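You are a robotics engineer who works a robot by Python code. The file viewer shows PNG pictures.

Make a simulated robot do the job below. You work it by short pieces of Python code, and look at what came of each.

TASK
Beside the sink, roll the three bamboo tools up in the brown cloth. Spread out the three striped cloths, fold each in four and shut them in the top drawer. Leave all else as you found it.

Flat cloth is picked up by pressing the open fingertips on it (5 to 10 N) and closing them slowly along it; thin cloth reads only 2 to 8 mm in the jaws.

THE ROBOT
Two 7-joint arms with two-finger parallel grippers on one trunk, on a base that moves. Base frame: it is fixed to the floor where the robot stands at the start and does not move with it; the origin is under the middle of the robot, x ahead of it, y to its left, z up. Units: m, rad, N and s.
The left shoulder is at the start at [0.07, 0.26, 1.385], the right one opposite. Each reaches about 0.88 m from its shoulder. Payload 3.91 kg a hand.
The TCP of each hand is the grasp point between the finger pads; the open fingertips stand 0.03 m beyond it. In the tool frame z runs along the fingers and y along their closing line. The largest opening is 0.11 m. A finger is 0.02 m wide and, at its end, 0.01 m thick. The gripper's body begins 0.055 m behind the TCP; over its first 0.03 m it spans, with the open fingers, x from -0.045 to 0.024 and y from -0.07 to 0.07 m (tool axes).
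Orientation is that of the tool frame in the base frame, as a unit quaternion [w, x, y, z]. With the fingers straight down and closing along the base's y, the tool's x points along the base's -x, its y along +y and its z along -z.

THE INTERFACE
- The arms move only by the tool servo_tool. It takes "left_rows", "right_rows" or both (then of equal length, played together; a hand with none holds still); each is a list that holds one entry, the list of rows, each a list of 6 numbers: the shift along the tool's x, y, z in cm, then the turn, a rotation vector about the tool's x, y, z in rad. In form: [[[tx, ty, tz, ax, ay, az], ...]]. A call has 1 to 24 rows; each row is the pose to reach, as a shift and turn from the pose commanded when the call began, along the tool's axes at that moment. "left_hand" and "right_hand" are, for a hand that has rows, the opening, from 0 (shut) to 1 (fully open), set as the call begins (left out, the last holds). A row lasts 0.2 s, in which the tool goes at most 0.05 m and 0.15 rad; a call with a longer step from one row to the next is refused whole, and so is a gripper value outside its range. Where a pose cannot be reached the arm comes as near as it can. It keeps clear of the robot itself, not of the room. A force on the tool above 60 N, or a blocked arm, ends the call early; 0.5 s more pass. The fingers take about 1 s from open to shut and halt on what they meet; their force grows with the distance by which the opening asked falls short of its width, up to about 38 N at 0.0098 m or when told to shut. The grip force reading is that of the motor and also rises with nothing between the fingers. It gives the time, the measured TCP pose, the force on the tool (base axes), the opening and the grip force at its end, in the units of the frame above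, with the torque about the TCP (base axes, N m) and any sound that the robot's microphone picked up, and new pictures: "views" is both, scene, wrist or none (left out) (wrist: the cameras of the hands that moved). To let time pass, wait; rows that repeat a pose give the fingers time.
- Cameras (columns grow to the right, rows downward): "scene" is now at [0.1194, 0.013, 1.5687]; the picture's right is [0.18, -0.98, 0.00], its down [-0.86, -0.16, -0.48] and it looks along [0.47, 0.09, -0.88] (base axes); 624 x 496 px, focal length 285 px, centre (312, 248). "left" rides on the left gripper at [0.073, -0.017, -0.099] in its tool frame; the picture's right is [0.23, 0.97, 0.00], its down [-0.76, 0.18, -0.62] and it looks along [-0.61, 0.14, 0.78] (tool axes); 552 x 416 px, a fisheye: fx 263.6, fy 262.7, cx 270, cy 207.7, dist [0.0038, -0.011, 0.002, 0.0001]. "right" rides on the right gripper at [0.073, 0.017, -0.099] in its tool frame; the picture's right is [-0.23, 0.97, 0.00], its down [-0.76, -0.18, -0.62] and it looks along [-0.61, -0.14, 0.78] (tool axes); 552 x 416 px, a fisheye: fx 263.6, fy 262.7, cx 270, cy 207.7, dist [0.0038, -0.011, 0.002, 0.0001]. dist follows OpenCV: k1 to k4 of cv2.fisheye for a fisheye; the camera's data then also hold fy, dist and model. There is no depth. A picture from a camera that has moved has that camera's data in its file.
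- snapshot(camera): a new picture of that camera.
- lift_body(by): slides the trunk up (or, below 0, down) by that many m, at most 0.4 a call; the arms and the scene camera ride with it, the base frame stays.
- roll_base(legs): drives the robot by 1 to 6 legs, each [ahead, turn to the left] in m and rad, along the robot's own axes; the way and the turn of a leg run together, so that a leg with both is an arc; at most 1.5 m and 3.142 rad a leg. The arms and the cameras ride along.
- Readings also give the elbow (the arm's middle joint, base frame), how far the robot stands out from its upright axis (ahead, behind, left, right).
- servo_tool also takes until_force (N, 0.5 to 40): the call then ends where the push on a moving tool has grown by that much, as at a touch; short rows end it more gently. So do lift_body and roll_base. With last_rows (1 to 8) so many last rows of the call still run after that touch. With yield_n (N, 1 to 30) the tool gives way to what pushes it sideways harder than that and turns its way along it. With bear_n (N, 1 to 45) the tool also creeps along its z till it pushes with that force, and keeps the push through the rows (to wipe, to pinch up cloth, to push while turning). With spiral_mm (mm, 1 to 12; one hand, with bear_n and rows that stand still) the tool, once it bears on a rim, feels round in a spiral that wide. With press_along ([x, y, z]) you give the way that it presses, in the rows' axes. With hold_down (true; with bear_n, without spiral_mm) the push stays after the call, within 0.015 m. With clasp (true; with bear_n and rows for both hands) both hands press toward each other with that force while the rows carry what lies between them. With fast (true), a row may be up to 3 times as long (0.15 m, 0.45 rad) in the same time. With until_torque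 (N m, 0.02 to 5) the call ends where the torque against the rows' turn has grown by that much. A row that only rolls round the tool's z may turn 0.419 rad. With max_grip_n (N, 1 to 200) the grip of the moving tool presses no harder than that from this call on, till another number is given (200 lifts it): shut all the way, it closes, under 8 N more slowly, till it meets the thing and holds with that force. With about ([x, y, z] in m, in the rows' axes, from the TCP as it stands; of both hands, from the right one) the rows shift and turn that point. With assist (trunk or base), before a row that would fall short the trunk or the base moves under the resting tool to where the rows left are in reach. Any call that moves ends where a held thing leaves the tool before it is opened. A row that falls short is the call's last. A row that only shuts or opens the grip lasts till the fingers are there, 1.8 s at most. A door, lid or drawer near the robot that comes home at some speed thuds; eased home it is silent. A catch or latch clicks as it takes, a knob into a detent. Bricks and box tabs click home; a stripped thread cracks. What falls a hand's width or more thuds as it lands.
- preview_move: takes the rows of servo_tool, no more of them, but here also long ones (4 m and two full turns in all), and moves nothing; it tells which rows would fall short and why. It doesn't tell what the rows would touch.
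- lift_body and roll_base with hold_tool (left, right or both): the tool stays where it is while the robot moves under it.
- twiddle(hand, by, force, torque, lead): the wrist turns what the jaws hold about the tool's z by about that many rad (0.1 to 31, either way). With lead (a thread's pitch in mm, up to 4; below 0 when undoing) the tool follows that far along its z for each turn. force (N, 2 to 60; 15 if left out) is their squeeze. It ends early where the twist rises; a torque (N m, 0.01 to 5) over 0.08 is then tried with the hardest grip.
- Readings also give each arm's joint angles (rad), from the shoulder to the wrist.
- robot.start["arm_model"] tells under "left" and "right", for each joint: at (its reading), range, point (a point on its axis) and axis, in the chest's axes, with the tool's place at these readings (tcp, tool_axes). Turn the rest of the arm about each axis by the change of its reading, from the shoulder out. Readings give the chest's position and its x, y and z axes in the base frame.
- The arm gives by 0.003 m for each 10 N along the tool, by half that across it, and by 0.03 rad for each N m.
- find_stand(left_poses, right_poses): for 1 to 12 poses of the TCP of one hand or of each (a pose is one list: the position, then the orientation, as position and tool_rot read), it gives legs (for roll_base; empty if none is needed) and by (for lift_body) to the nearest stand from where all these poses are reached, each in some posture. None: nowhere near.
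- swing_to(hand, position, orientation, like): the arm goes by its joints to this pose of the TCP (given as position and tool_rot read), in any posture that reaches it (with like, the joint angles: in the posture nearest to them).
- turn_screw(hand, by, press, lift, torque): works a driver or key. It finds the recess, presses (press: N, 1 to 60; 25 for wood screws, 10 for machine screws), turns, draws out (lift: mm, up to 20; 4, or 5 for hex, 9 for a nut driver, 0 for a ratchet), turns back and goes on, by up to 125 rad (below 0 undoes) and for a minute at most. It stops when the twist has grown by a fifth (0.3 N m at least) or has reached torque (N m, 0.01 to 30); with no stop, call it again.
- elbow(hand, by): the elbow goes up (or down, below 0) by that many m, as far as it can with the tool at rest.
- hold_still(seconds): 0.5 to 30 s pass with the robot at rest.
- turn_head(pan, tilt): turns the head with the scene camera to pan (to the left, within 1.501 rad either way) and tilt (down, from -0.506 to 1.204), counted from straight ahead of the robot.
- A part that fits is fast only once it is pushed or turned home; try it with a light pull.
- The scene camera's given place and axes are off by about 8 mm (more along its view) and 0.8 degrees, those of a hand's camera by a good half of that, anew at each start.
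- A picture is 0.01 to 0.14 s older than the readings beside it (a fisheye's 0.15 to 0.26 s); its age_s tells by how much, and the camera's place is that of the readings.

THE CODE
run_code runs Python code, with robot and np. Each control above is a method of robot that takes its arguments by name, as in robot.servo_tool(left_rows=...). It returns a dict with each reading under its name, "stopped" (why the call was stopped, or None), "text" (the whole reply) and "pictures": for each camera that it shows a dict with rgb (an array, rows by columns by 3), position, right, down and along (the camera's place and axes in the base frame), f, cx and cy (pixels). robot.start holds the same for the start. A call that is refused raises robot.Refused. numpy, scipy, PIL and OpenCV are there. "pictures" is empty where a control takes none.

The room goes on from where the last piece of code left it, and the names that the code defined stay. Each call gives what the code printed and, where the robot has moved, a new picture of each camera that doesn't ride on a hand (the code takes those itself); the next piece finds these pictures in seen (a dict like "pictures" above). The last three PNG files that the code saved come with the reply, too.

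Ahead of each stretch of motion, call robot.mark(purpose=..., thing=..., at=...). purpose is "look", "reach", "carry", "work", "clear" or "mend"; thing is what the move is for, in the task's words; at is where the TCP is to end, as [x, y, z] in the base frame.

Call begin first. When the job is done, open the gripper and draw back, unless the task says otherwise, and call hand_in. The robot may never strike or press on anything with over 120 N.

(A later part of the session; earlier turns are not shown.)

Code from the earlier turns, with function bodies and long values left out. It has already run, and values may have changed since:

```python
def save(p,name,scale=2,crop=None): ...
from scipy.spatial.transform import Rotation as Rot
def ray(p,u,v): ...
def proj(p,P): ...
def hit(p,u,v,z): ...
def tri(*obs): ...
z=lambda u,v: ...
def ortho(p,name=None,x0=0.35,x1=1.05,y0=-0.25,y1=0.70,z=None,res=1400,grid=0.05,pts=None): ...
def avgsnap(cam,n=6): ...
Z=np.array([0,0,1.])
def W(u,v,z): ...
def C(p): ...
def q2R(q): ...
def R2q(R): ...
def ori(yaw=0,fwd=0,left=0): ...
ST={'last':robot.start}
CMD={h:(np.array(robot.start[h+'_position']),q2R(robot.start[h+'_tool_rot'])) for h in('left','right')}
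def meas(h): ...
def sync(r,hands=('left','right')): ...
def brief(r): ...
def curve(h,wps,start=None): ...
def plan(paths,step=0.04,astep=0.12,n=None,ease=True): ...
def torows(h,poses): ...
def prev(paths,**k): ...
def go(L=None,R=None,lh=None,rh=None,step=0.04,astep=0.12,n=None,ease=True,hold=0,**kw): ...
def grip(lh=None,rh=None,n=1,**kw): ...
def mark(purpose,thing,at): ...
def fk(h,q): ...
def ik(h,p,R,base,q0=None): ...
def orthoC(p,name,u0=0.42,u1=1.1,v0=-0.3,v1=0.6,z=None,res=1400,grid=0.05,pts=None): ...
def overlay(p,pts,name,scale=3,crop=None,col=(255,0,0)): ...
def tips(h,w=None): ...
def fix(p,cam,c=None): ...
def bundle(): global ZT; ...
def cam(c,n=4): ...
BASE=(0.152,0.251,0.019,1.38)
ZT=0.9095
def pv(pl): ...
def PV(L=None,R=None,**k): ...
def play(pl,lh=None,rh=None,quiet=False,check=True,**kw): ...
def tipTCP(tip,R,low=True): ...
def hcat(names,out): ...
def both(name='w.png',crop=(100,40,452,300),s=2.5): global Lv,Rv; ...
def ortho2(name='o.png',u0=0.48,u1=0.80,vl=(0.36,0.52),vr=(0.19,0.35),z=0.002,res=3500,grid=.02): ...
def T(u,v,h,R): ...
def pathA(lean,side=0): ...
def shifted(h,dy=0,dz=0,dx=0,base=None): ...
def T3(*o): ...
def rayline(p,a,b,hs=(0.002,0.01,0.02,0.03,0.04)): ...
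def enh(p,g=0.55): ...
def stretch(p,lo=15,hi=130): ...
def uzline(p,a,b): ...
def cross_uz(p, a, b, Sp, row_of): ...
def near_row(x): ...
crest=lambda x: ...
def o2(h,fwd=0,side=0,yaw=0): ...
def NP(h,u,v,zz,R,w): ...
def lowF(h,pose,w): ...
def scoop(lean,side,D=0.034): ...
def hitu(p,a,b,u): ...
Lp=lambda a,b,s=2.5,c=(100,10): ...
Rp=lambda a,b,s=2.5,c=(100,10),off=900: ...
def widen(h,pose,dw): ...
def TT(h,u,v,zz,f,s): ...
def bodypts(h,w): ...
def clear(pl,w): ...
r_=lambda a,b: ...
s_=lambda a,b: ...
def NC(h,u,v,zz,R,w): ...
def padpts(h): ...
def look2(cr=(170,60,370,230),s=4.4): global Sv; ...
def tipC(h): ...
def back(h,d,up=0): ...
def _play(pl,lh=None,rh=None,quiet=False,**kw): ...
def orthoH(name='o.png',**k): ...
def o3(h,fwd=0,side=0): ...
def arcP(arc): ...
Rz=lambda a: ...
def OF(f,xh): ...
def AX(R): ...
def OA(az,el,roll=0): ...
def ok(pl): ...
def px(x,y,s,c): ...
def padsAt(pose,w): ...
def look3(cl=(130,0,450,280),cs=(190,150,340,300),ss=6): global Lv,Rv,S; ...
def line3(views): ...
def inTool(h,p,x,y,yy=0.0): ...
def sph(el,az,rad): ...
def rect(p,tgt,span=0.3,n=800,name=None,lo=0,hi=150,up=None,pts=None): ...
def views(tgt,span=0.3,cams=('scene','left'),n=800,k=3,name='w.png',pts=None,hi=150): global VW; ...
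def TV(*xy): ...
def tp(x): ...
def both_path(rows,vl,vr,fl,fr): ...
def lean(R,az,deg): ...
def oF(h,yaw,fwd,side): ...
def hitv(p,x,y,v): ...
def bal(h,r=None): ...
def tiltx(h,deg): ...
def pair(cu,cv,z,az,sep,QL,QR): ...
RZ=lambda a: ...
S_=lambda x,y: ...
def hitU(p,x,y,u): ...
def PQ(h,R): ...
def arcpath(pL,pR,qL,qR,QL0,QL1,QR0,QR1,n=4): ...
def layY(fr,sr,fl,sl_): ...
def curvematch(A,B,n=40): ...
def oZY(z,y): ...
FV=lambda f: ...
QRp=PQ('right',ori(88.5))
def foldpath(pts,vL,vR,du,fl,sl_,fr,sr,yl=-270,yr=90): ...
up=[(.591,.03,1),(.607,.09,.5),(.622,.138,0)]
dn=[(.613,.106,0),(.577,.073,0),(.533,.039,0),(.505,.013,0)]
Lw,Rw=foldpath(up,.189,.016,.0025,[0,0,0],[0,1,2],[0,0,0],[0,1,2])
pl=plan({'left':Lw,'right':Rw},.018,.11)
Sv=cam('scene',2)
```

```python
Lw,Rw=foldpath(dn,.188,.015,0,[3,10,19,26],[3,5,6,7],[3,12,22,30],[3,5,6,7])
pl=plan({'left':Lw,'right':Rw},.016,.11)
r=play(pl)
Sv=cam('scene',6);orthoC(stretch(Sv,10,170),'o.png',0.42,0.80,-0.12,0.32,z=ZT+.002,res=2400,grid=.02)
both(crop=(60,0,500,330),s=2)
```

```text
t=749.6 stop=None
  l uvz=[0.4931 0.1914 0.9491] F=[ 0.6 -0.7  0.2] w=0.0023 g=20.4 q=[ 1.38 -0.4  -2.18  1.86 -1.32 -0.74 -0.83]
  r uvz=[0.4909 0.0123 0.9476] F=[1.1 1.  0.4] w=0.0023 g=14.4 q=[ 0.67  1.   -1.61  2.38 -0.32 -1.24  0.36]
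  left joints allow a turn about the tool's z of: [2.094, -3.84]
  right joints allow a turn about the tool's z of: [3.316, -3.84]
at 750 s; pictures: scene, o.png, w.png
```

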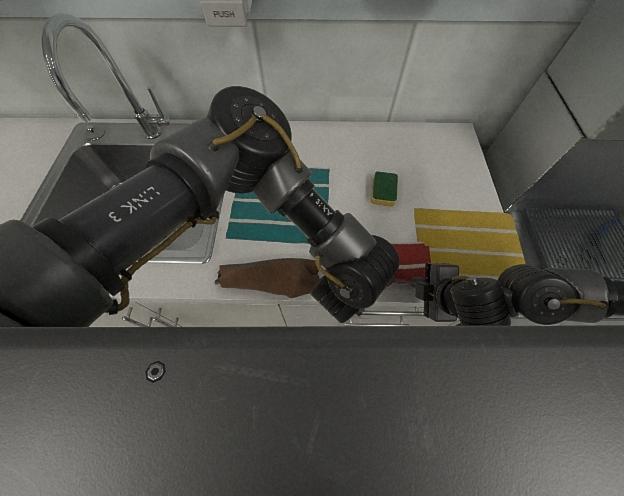

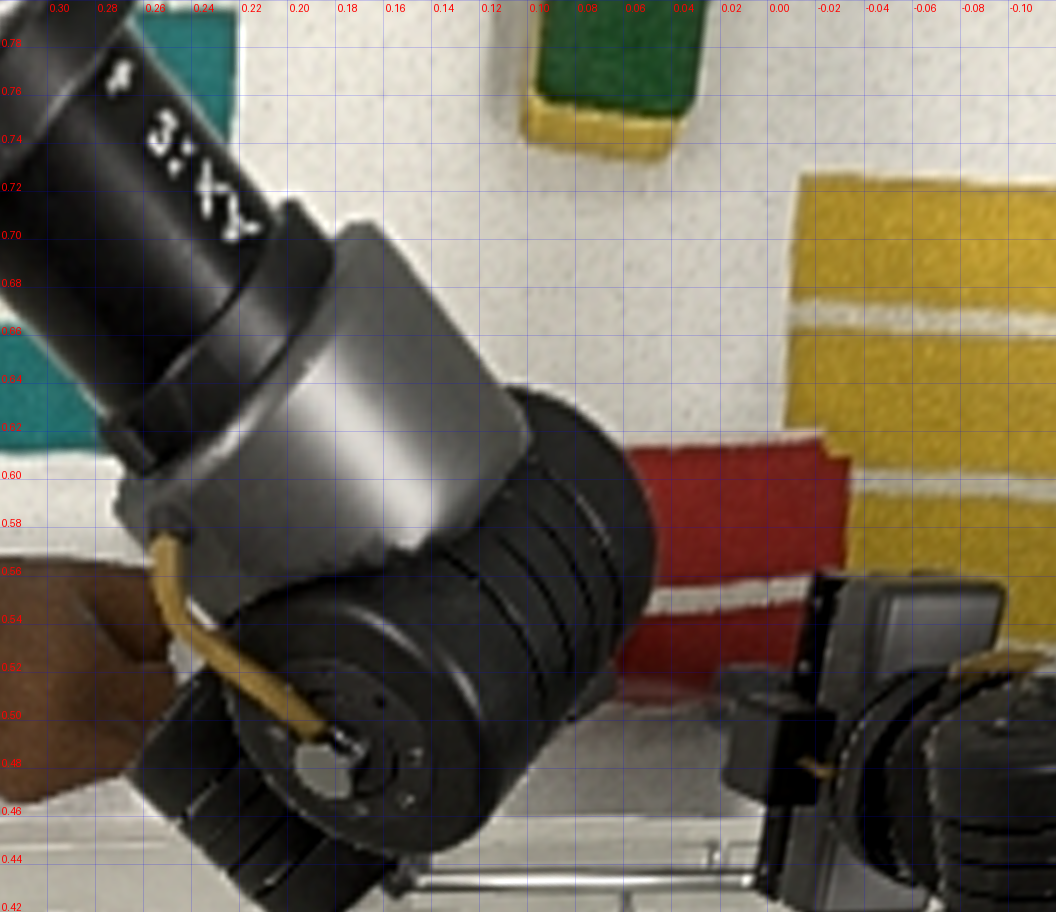

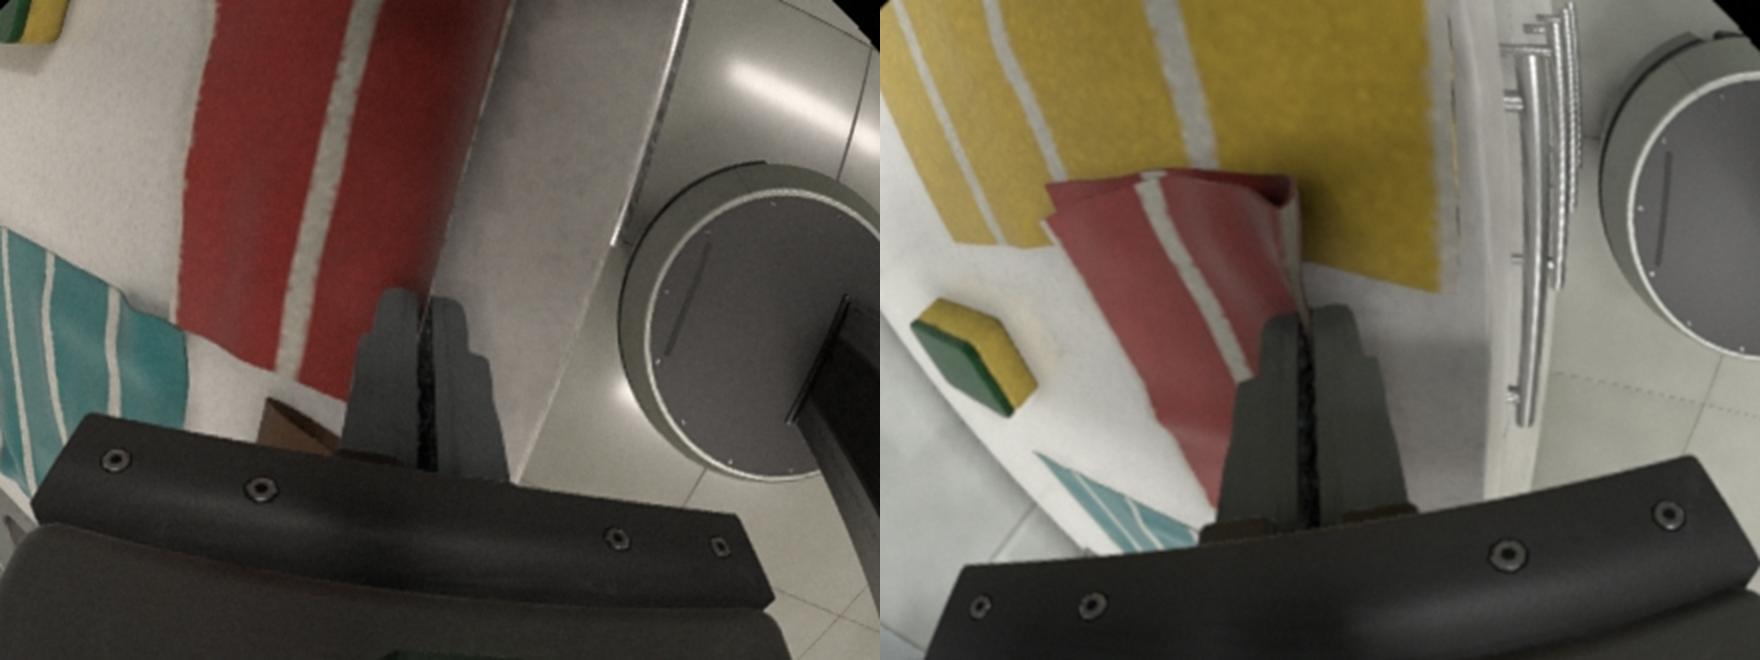

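```python
QL=CMD['left'][1];QR=CMD['right'][1]
Lw=[T(.501,.188,.018,QL),T(.486,.188,.021,QL),T(.470,.188,.042,QL)]
Rw=[T(.501,.015,.019,QR),T(.486,.015,.022,QR),T(.470,.015,.043,QR)]
pl=plan({'left':Lw,'right':Rw},.008,.1);print(len(pl['left']),clear(pl,.022),pv(pl)['text'][:200])
for s in (10,15,20,25,30):
    QLp=lean(ori(-268),-88,s);QRp=ori(92)
    L2=[T(.52,.13,.09,FV(14)*lean(ori(-270),-90,s*.6)),T(.592,-.04,.07,QLp),T(.597,-.057,0.003,QLp)]
    R2=[T(.52,-.05,.09,FV(14)*lean(ori(90),90,6)),T(.586,-.21,.07,QRp),T(.589,-.222,0,QRp)]
    p2=plan({'left':Lw+L2,'right':Rw+R2},.03,.12);print(s,pv(p2)['text'][:300])
```

```text
8 {'left': (0.0068, 0.0741), 'right': (0.0063, 0.0741)} left hand would fall short: row 5, 6, 7, 8 (row 5: joint 2, 5 at its end (1 is at the shoulder); short by 0.009 m and 0.017 rad; another posture of the arm reaches the last pose; with assist the robot
10 left hand would fall short: row 2, 3, 8, 9, 10, 11, 12, 13, 14, 15 (row 2: joint 2, 5 at its end (1 is at the shoulder); short by 0.022 m and 0.017 rad; no clear posture reaches the last pose from here; with assist the robot looks for a place from which the rows are in reach)
right hand would fall s
15 left hand would fall short: row 2, 3, 9, 10, 11, 12, 13, 14, 15 (row 2: joint 2, 5 at its end (1 is at the shoulder); short by 0.022 m and 0.017 rad; no clear posture reaches the last pose from here; with assist the robot looks for a place from which the rows are in reach)
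right hand would fall shor
20 left hand would fall short: row 2, 3, 10, 11, 12, 13, 14, 15 (row 2: joint 2, 5 at its end (1 is at the shoulder); short by 0.022 m and 0.017 rad; no clear posture reaches the last pose from here; with assist the robot looks for a place from which the rows are in reach)
right hand would fall short: 
25 left hand would fall short: row 2, 11, 12, 13, 14, 15 (row 2: joint 2, 5 at its end (1 is at the shoulder); short by 0.021 m and 0.017 rad; no clear posture reaches the last pose from here; with assist the robot looks for a place from which the rows are in reach)
right hand would fall short: row 3, 
30 left hand would fall short: row 2, 12, 13, 14, 15 (row 2: joint 2, 5 at its end (1 is at the shoulder); short by 0.021 m and 0.017 rad; no clear posture reaches the last pose from here; with assist the robot looks for a place from which the rows are in reach)
right hand would fall short: row 3, 4, 5
at 750 s; pictures: scene
```

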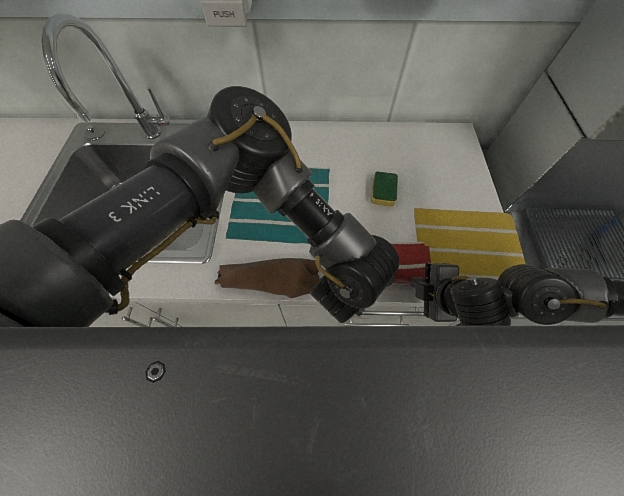

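```python
LQ=lambda f,s,y=-270:FV(f)*lean(ori(y),-90,s)
RQ=lambda f,s,y=90:FV(f)*lean(ori(y),90,s)
Lw=[T(.501,.188,.018,LQ(24,8)),T(.486,.188,.021,LQ(19,10)),T(.472,.188,.042,LQ(14,14))]
Rw=[T(.501,.015,.019,RQ(28,8)),T(.486,.015,.022,RQ(23,10)),T(.472,.015,.043,RQ(17,13))]
pl=plan({'left':Lw,'right':Rw},.008,.1);print(len(pl['left']),clear(pl,.022),pv(pl)['text'][:200])
for s in (32,36,40,45):
    QLp=lean(ori(-268),-88,s);QRp=ori(92)
    L2=[T(.52,.12,.09,LQ(9,s*.7)),T(.592,-.04,.07,QLp),T(.597,-.055,0.006,QLp)]
    R2=[T(.52,-.06,.09,RQ(9,10)),T(.586,-.21,.07,QRp),T(.589,-.222,0,QRp)]
    p2=plan({'left':Lw+L2,'right':Rw+R2},.03,.12);print(s,clear({'left':[L2[-1]]},.056),pv(p2)['text'][:400])
```

```text
7 {'left': (0.0073, 0.0748), 'right': (0.0067, 0.0749)} every row is in reach
32 {'left': (0.0007, 0.0542)} left hand would fall short: row 13, 14, 15 (row 13: joint 2 at its end (1 is at the shoulder); short by 0.018 m and 0.0 rad; no clear posture reaches the last pose from here; it does with the tool turned by [-0.157, -0.192, 0.105] rad about the base axes; with assist the robot looks for a place from which the rows are in reach)
36 {'left': (0.0001, 0.0483)} left hand would fall short: row 14, 15 (row 14: the arm would meet the robot's body; short by 0.022 m and 0.0 rad; the last pose is in reach with the trunk moved by -0.1 m; with assist the robot looks for a place from which the rows are in reach)
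40 {'left': (-0.0004, 0.0422)} left hand would fall short: row 15 (row 15: the arm would meet the robot's body; short by 0.014 m and 0.0 rad; the last pose is in reach with the trunk moved by -0.05 m; with assist the robot looks for a place from which the rows are in reach)
45 {'left': (-0.0011, 0.0343)} every row is in reach
at 750 s; pictures: scene
```

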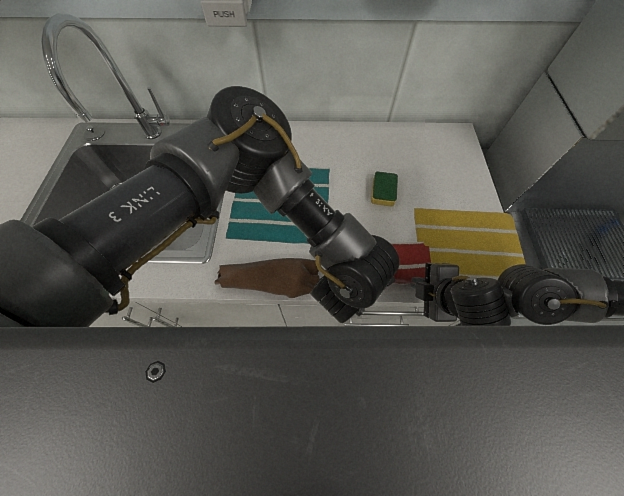

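```python
mark('clear','red striped cloth',Rw[-1][0])
r=play(pl,lh=.022,rh=.022)
QLp=lean(ori(-268),-88,46);QRp=ori(92)*Rot.from_rotvec([np.radians(-1.0),0,0])
L2=[T(.52,.12,.09,LQ(9,30)),T(.592,-.035,.06,QLp)]
R2=[T(.52,-.06,.09,RQ(9,10)),T(.587,-.21,.06,QRp)]
p2=plan({'left':L2,'right':R2},.035,.12)
mark('reach','yellow striped cloth',T(.589,-.222,0,QRp)[0])
r=play(p2,lh=.056,rh=.056)
Sv=cam('scene',8);orthoC(stretch(Sv,10,170),'o.png',0.42,0.78,-0.32,0.30,z=ZT+.002,res=2200,grid=.02)
Lv=cam('left');Rv=cam('right')
orthoC(stretch(Lv,10,170),'l_.png',0.43,0.76,-0.24,0.10,z=ZT+.002,res=2400,grid=.02);orthoC(stretch(Rv,10,170),'r_.png',0.43,0.76,-0.32,0.02,z=ZT+.002,res=2400,grid=.02);hcat(['l_.png','r_.png'],'w.png')
```

```text
t=751.6 stop=None
  l uvz=[0.4653 0.1953 0.9799] F=[0.5 0.3 0.4] w=0.0224 g=0.0 q=[ 1.42 -0.24 -2.04  2.04 -1.18 -0.66 -0.96]
  r uvz=[0.4644 0.0087 0.9795] F=[1.2 0.1 0.1] w=0.0224 g=0.0 q=[ 1.25  0.94 -2.05  2.49 -0.82 -0.93  1.16]
  left joints allow a turn about the tool's z of: [2.094, -4.014]
  right joints allow a turn about the tool's z of: [1.92, -4.189]
t=754.5 stop=None
  l uvz=[ 0.591  -0.0139  0.9901] F=[-0.2  0.4  0.1] w=0.0562 g=0.1 q=[ 1.2  -0.25 -1.82  1.19 -0.49 -0.12 -1.85]
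  r uvz=[ 0.5866 -0.21    0.9997] F=[1.4 0.4 0.2] w=0.0562 g=0.1 q=[ 1.61  1.12 -2.09  1.82 -1.11 -0.09  0.66]
  left joints allow a turn about the tool's z of: [1.571, -2.443]
  right joints allow a turn about the tool's z of: [2.269, -3.665]
at 755 s; pictures: scene, o.png, w.png
```

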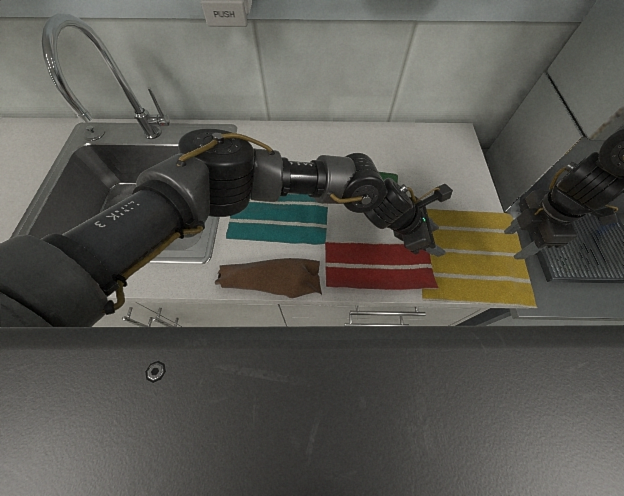

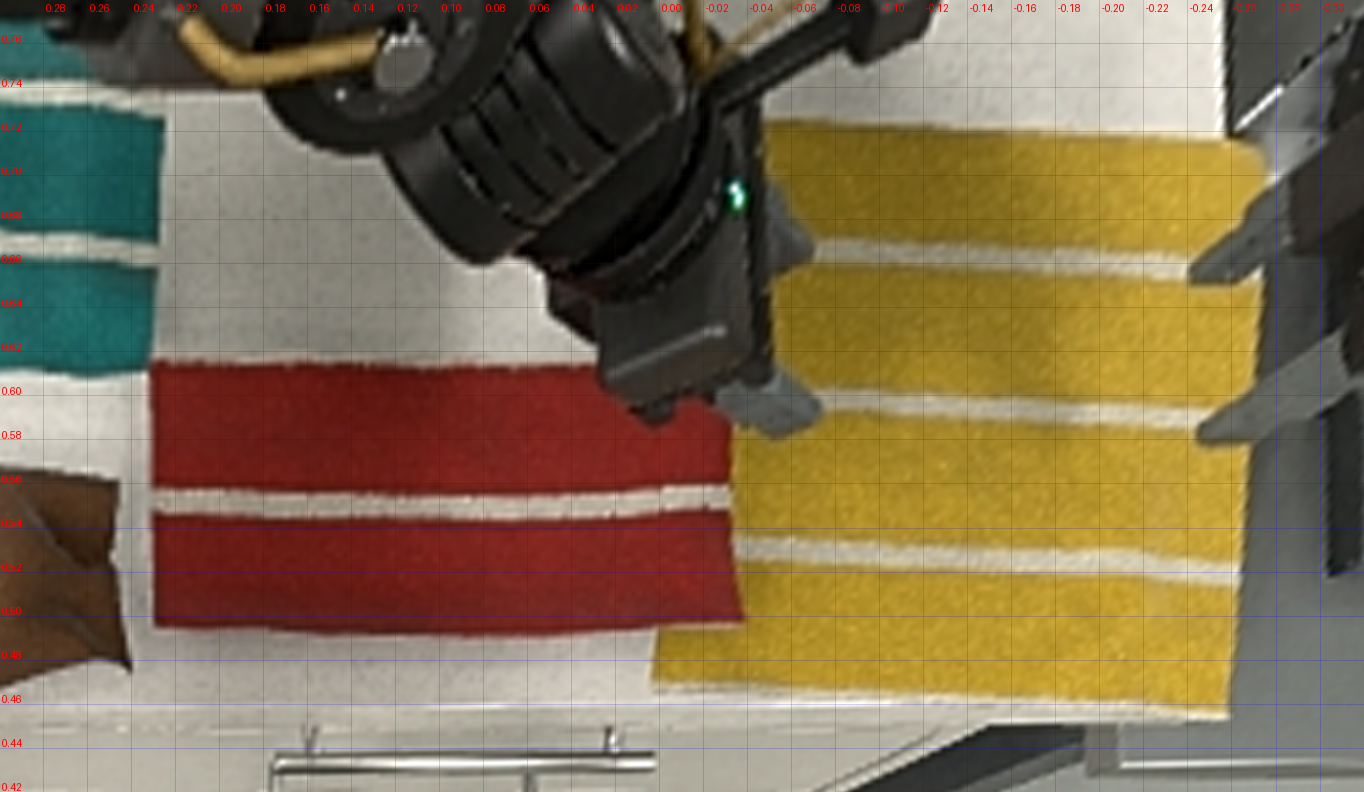

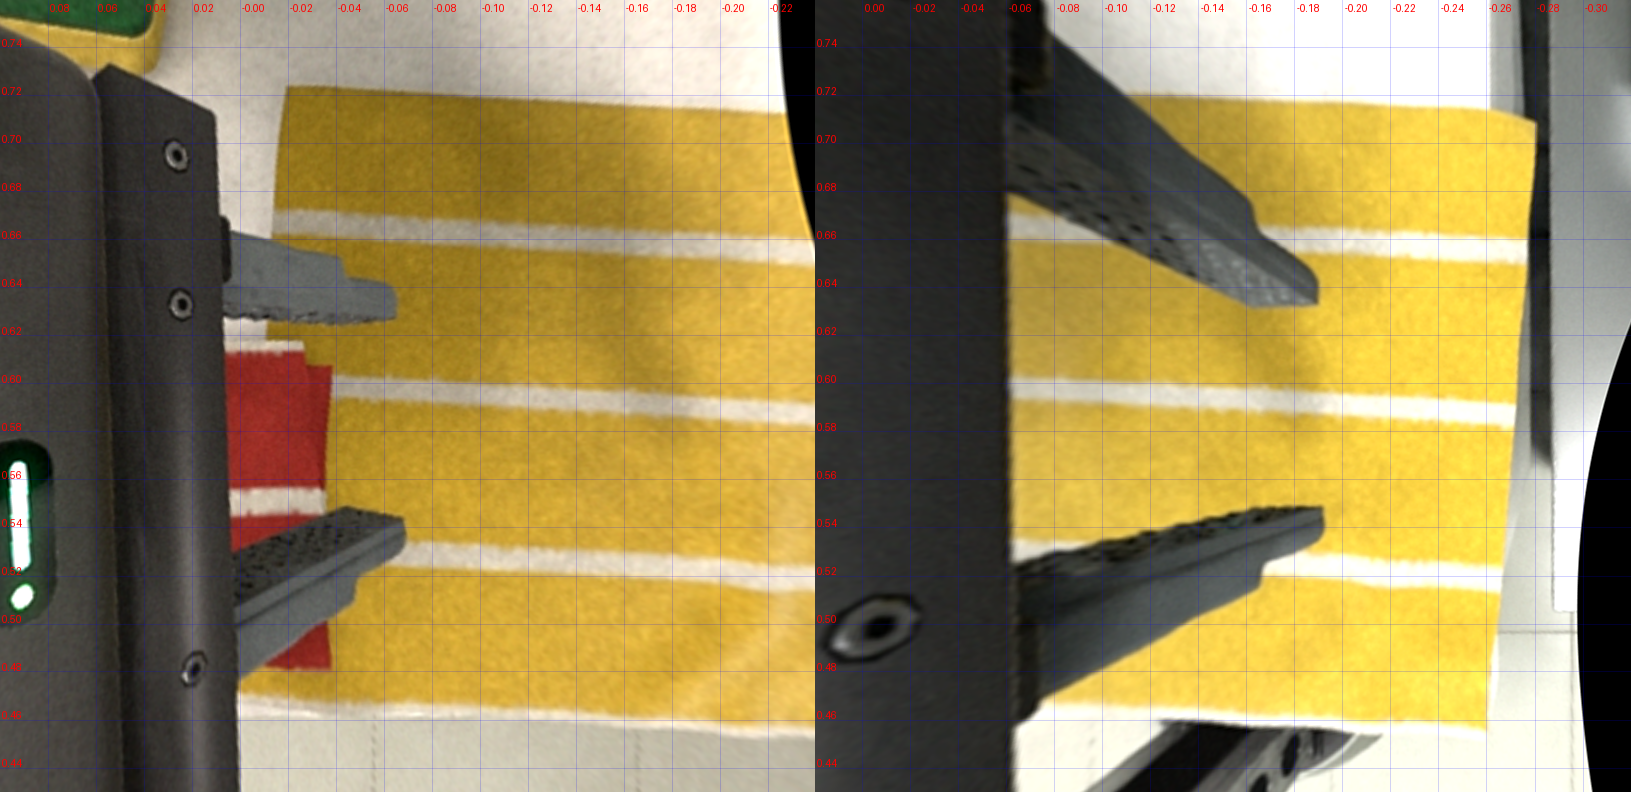

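```python
for s,vl in ((46,-.07),(50,-.07),(53,-.07),(50,-.066)):
    QLp=lean(ori(-272.4),-92.4,s);h=0.01*np.sin(np.radians(s))
    L2=[T(.594,vl,h+.012,QLp),T(.594,vl,h-.001,QLp)]
    L3=[T(u,vl,z+h*.7,LQ(f,s)) for (u,z,k),f in zip(up+dn,[0,0,0,3,10,18,24])]
    print(s,vl,clear({'left':[L2[-1]]},.056),clear({'left':[L3[-1]]},.003),pv(plan({'left':L2+L3},.02,.12))['text'][:300])
```

```text
46 -0.07 {'left': (-0.001, 0.0329)} {'left': (0.0078, 0.0282)} left hand would fall short: row 3, 4 (row 3: the arm would meet the robot's body; short by 0.004 m and 0.0 rad; another posture of the arm reaches the last pose; with assist the robot looks for a place from which the rows are in reach)
50 -0.07 {'left': (-0.001, 0.0268)} {'left': (0.0077, 0.0225)} left hand would fall short: row 4 (row 4: the arm would meet the robot's body; short by 0.008 m and 0.0 rad; another posture of the arm reaches the last pose; with assist the robot looks for a place from which the rows are in reach)
53 -0.07 {'left': (-0.001, 0.0222)} {'left': (0.0076, 0.0183)} every row is in reach
50 -0.066 {'left': (-0.001, 0.0268)} {'left': (0.0077, 0.0225)} every row is in reach
at 755 s; pictures: scene
```

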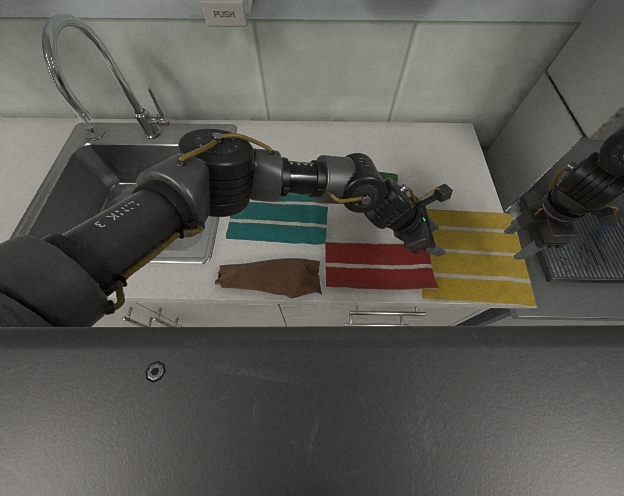

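```python
print(BASE)
def PL(pose):
    p,R=pose;q=R.as_quat();return [float(x) for x in p]+[float(q[3]),float(q[0]),float(q[1]),float(q[2])]
for s in (30,36,42):
    QLp=lean(ori(-272.4),-92.4,s);h=0.01*np.sin(np.radians(s))
    Lp=[T(.594,-.07,h-.001,QLp),T(.622,-.07,.14,QLp),T(.505,-.07,.018,LQ(22,s))]
    Rp=[T(.587,-.222,0,ori(88)),T(.622,-.222,.14,ori(88)),T(.505,-.222,.013,RQ(26,7))]
    print(s,robot.find_stand(left_poses=[PL(x) for x in Lp],right_poses=[PL(x) for x in Rp])['text'])
```

```text
(0.152, 0.251, 0.019, 1.38)
30 legs: [[0.0, -1.571], [0.075, 0.0], [0.0, 1.309]]
by: -0.1
36 legs: [[0.0, -1.571], [0.075, 0.0], [0.0, 1.309]]
by: 0.0
42 legs: [[0.0, -1.571], [0.075, 0.0], [0.0, 1.309]]
by: 0.0
at 755 s; pictures: scene
```

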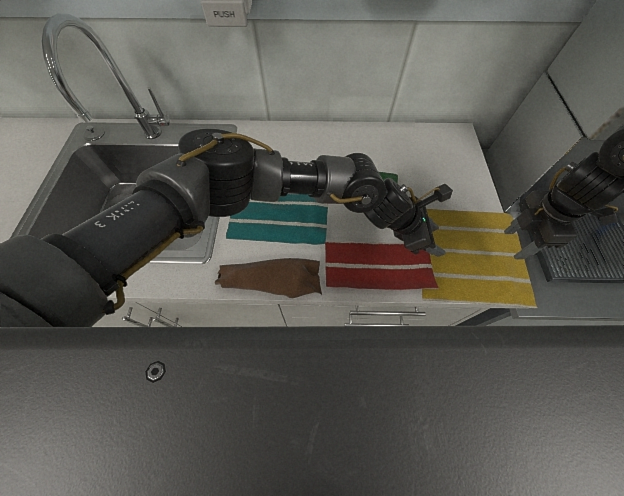

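```python
for dz in (.05,.08,.12):
  for s in (36,42,46):
    QLp=lean(ori(-272.4),-92.4,s);h=0.01*np.sin(np.radians(s));vl=-.07
    L2=[T(.594,vl+.02,h+.05+dz,QLp),T(.594,vl,h-.001+dz,QLp)]
    L3=[T(u,vl,z+h*.7+dz,LQ(f,s)) for (u,z,k),f in zip(up+dn,[0,0,0,3,10,18,24])]+[T(.47,vl,.05+dz,LQ(14,s))]
    R2=[T(.587,-.222,.05+dz,ori(88)),T(.587,-.222,dz,ori(88))]
    R3=[T(u,-.222,z+dz,RQ(f,7)) for (u,z,k),f in zip(up+dn,[0,0,0,3,10,18,26])]+[T(.47,-.222,.05+dz,RQ(14,10))]
    print(dz,s,pv(plan({'left':L2+L3,'right':R2+R3},.025,.12))['text'][:250].replace('\n',' | '))
```

```text
0.05 36 left hand would fall short: row 4, 5, 6, 7, 8, 9, 10, 11, 12, 13, 14, 15, 16, 17, 18, 19, 20, 21 (row 4: joint 2 at its end (1 is at the shoulder); short by 0.026 m and 0.0 rad; no clear posture reaches the last pose from here; it does with the base 
0.05 42 left hand would fall short: row 5 (row 5: the arm would meet the robot's body; short by 0.004 m and 0.0 rad; another posture of the arm reaches the last pose; with assist the robot looks for a place from which the rows are in reach)
0.05 46 every row is in reach
0.08 36 left hand would fall short: row 5, 6, 7, 8, 9, 10, 11, 12, 13, 14, 15, 16, 17, 18, 19, 20, 21, 22 (row 5: joint 2 at its end (1 is at the shoulder); short by 0.015 m and 0.0 rad; no clear posture reaches the last pose from here; it does with the base
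0.08 42 every row is in reach
0.08 46 every row is in reach
0.12 36 left hand would fall short: row 7, 8, 9, 10, 11, 12, 13, 14, 15, 16, 17, 18, 19, 20, 21, 22, 23, 24 (row 7: joint 2 at its end (1 is at the shoulder); short by 0.018 m and 0.0 rad; no clear posture reaches the last pose from here; it does with the to
0.12 42 every row is in reach
0.12 46 every row is in reach
at 755 s; pictures: scene
```

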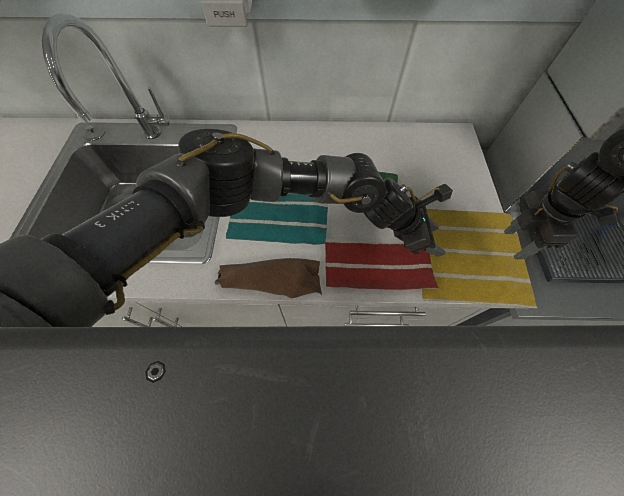

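```python
r=robot.lift_body(by=-0.08,hold_tool='both');sync(r);print(r['stopped'],tipC('left'),tipC('right'))
s=45;QLp=lean(ori(-272.4),-92.4,s);h=0.01*np.sin(np.radians(s));vl=-.07
QRp=ori(87.6)*Rot.from_rotvec([np.radians(-1.0),0,0])
r=go(L=[T(.594,vl,h+.014,QLp),T(.594,vl,h+.0005,QLp)],R=[T(.587,-.222,.014,QRp),T(.587,-.222,-.0003,QRp)],step=.013,ease=True,hold=2)
print(bal('left'),bal('right'))
def balw(h):
    r=ST['last'];p,R=meas(h);F=np.array(r[h+'_contact_force'])-F0[h];M=np.array(r[h+'_moment'])
    y=R.apply([0,1,0]);c=R.apply([0,0,.03]);M2=M-np.cross(c,F)
    ax=np.cross(y,Z);return round(F[2],1),round((M2@ax)/F[2]/(r[h+'_grip_width']/2+.003),2)
F0={'left':np.array([.2,.4,.2]),'right':np.array([1.2,.3,.3])}
print(balw('left'),balw('right'))
```

```text
None [ 0.5919 -0.0358  0.06  ] [ 0.5867 -0.2108  0.0603]
t=758.5 stop=None
  l uvz=[ 0.5943 -0.0481  0.939 ] F=[0.5 0.3 3.3] w=0.0562 g=0.8 q=[ 1.27 -0.37 -1.82  1.04 -0.55  0.02 -1.84]
  r uvz=[ 0.5876 -0.2213  0.9418] F=[ 1.  -0.3  5.5] w=0.0562 g=0.1 q=[ 1.67  1.16 -2.08  1.82 -1.17 -0.05  0.7 ]
  left joints allow a turn about the tool's z of: [1.396, -1.396]
  right joints allow a turn about the tool's z of: [2.269, -3.665]
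(2.6, -0.32) (5.5, 0.31)
(3.1, -0.44) (5.2, 0.11)
at 758 s; pictures: scene
```

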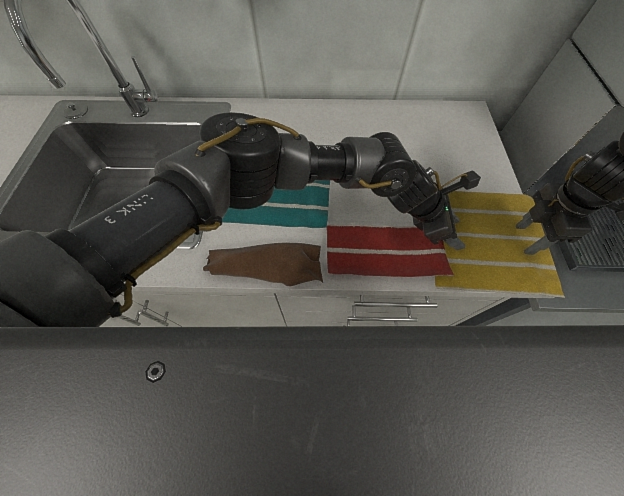

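```python
a=tiltx('left',.1);a=(a[0]-Z*.0009,a[1]);b=(CMD['right'][0]-Z*.0002,CMD['right'][1])
mark('work','fold the yellow striped cloth',b[0])
r=play({'left':[a]*14,'right':[b]*14},lh=0,rh=0,max_grip_n=7.5,check=False)
Sv=cam('scene',6);orthoC(stretch(Sv,10,170),'o.png',0.42,0.78,-0.32,0.12,z=ZT+.002,res=2400,grid=.02)
both(crop=(60,0,500,330),s=2)
```

```text
t=761.7 stop=None
  l uvz=[ 0.5941 -0.0478  0.9388] F=[0.3 0.3 3.7] w=0.0087 g=0.5 q=[ 1.26 -0.36 -1.82  1.05 -0.54  0.02 -1.85]
  r uvz=[ 0.5882 -0.221   0.9415] F=[1.7 1.3 5.3] w=0.0091 g=2.3 q=[ 1.67  1.16 -2.07  1.83 -1.17 -0.06  0.71]
  left joints allow a turn about the tool's z of: [1.396, -1.396]
  right joints allow a turn about the tool's z of: [2.269, -3.665]
at 762 s; pictures: scene, o.png, w.png
```

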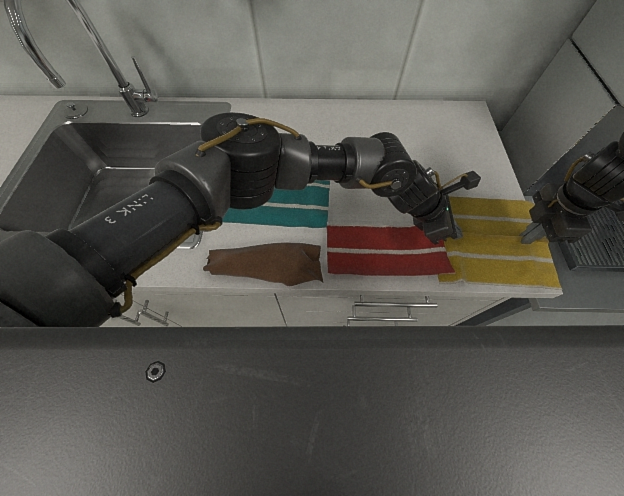

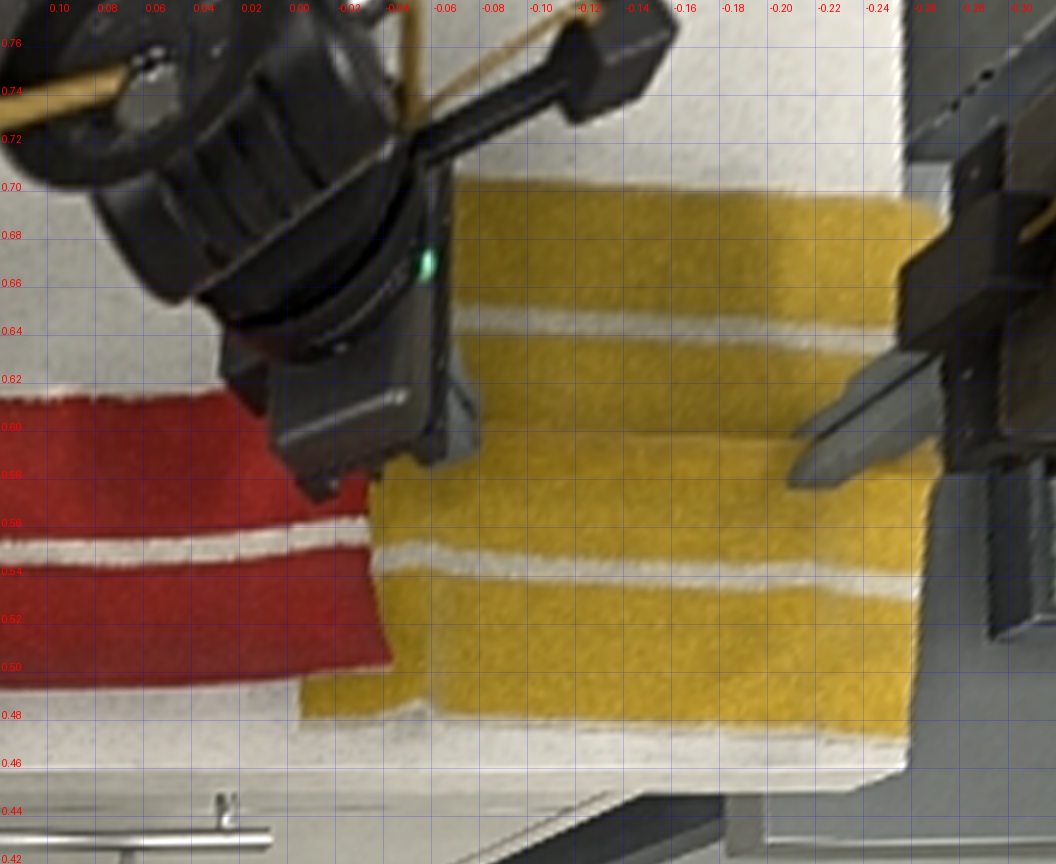

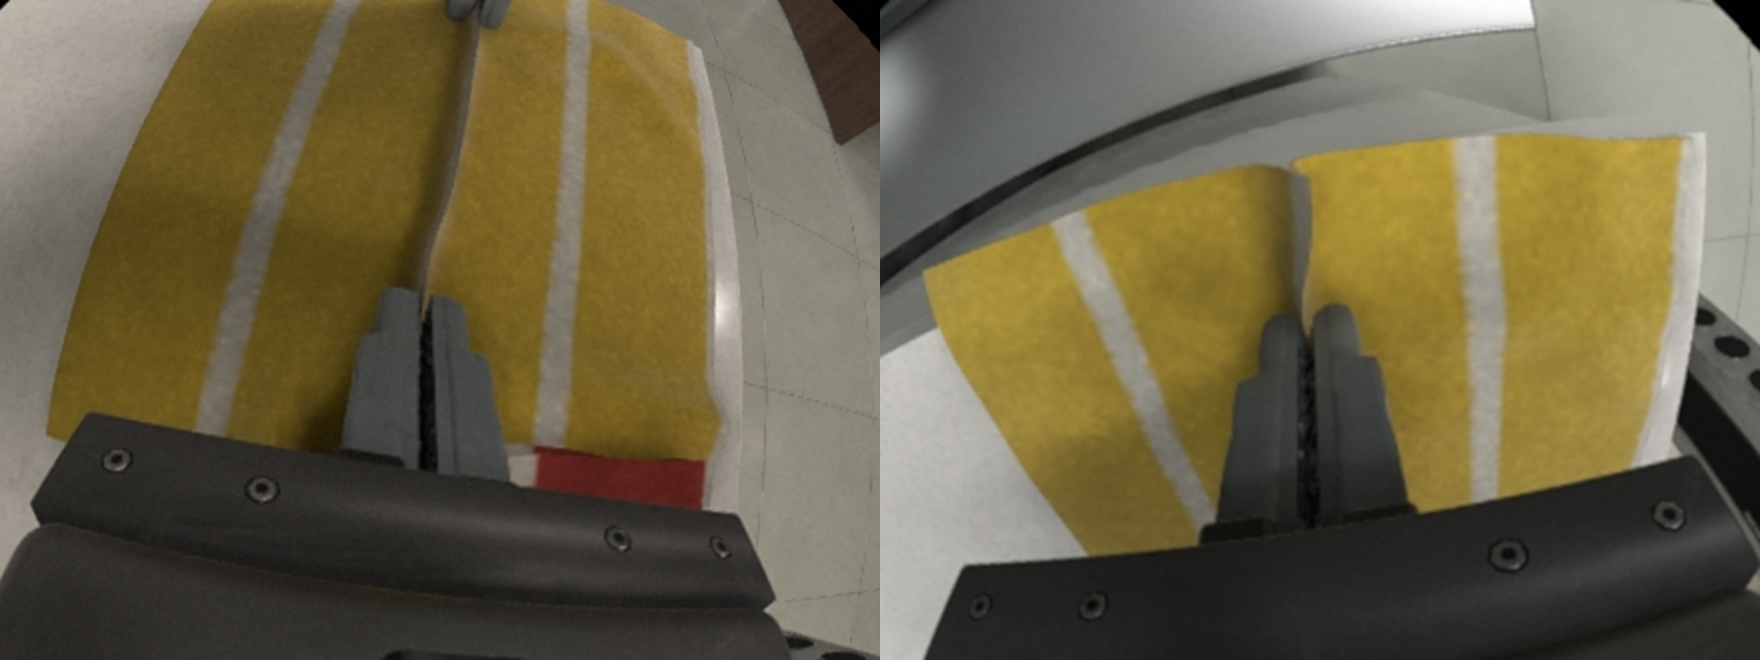

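```python
print(robot.hold_still(seconds=0.5)['text'][:0])
def tryY(dv,s1):
    Lw=[T(.595,-.07-dv*.6,.018,LQ(0,45+(s1-45)*.6)),T(.599,-.07-dv,.045,LQ(0,s1)),T(.612,-.07-dv,.10,LQ(0,s1-2)),T(.624,-.072,.145,LQ(0,46))]
    Rw=[T(.589,-.222-dv*.6,.011,RQ(0,2)),T(.595,-.222-dv,.038,RQ(0,4)),T(.611,-.222-dv,.094,RQ(0,4)),T(.624,-.224,.139,RQ(0,4))]
    return plan({'left':Lw,'right':Rw},.016,.11)
for dv,s1 in ((.032,50),(.028,52),(.022,52),(.015,50)):
    pl=tryY(dv,s1);t=pv(pl)['text'];print(dv,s1,t[:200])
    if 'every row' in t: break
mark('work','fold the yellow striped cloth',T(.505,-.224,.013,QRp)[0])
r=play(pl,lh=0,rh=0,max_grip_n=15)
Sv=cam('scene',2);save(Sv,'s.png',3,(300,120,624,330))
both(crop=(0,0,552,416),s=1.6)
```

```text
0.032 50 every row is in reach
t=766.3 stop=None
  l uvz=[ 0.624  -0.0498  1.075 ] F=[-0.   0.4  0.4] w=0.0023 g=14.8 q=[ 1.49 -0.34 -1.61  1.14 -0.73  0.04 -1.7 ]
  r uvz=[ 0.6238 -0.2249  1.0789] F=[1.2 0.2 0.4] w=0.0023 g=15.0 q=[ 2.05  1.13 -2.13  1.77 -1.38  0.23  0.62]
  left joints allow a turn about the tool's z of: [1.745, -2.094]
  right joints allow a turn about the tool's z of: [2.269, -3.665]
at 767 s; pictures: scene, s.png, w.png
```

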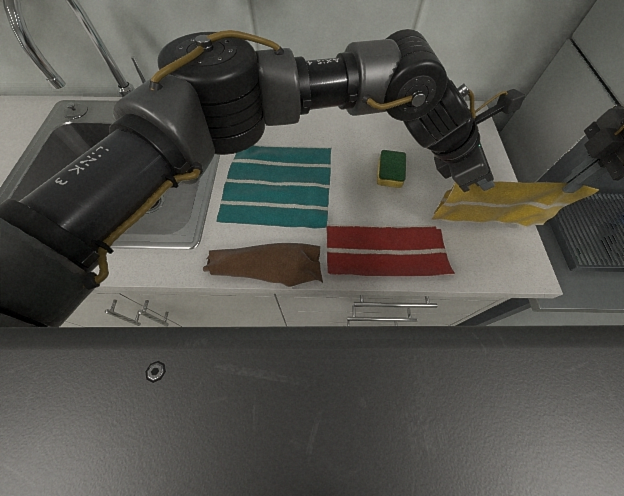

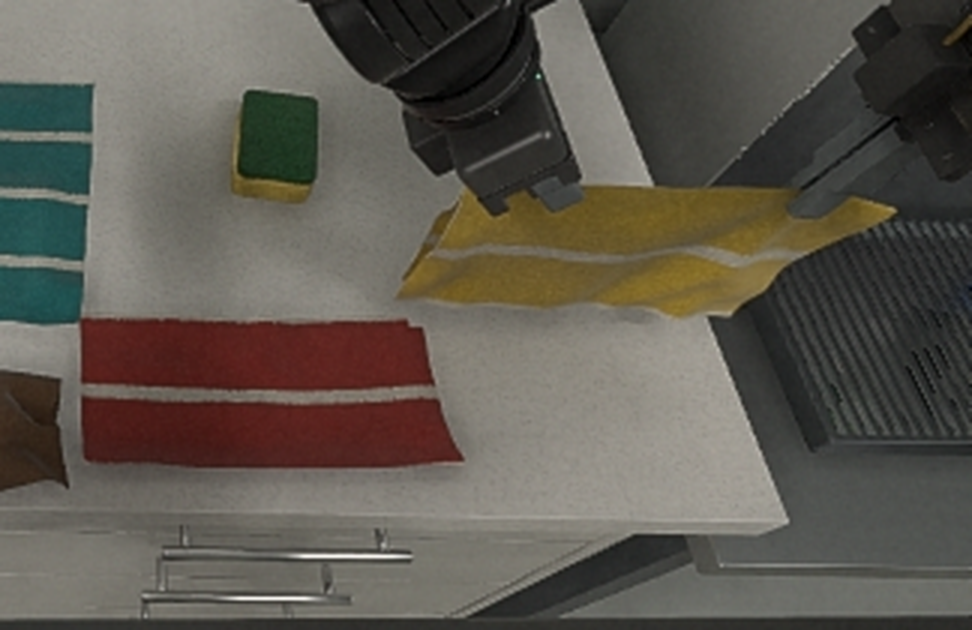

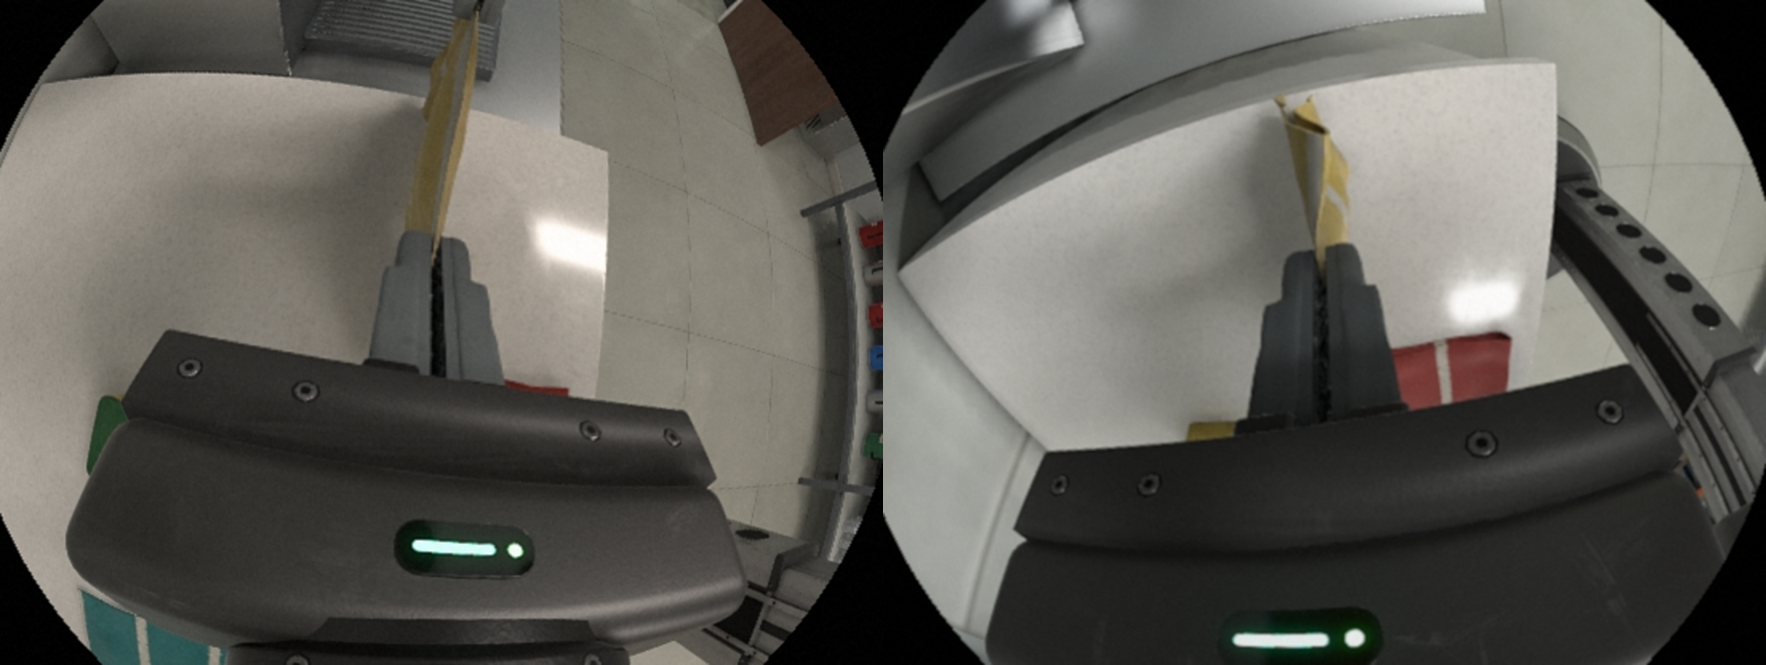

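```python
Lw=[T(u+.002,-.075,z+.005,LQ(f,46)) for (u,z,k),f in zip(dn,[3,11,20,27])]
Rw=[T(u+.002,-.228,z,RQ(f,s)) for (u,z,k),f,s in zip(dn,[3,12,22,30],[4,5,6,6])]
pl=plan({'left':Lw,'right':Rw},.016,.11);print(clear(pl,.003))
r=play(pl)
Sv=cam('scene',6);orthoC(stretch(Sv,10,170),'o.png',0.42,0.78,-0.32,0.12,z=ZT+.002,res=2400,grid=.02)
both(crop=(60,0,500,330),s=2)
```

```text
{'left': (0.0074, 0.0259), 'right': (0.0077, 0.0702)}
t=770.0 stop=None
  l uvz=[ 0.4982 -0.0523  0.9463] F=[ 0.  -0.4  0.2] w=0.0023 g=15.1 q=[ 1.15 -0.35 -1.88  1.52 -0.4  -0.79 -2.07]
  r uvz=[ 0.4932 -0.2314  0.9487] F=[1.4 1.6 0.4] w=0.0023 g=14.4 q=[ 1.67  1.78 -2.23  2.26 -0.55 -0.42  0.17]
  left joints allow a turn about the tool's z of: [1.047, -1.047]
  right joints allow a turn about the tool's z of: [2.793, -3.142]
at 770 s; pictures: scene, o.png, w.png
```

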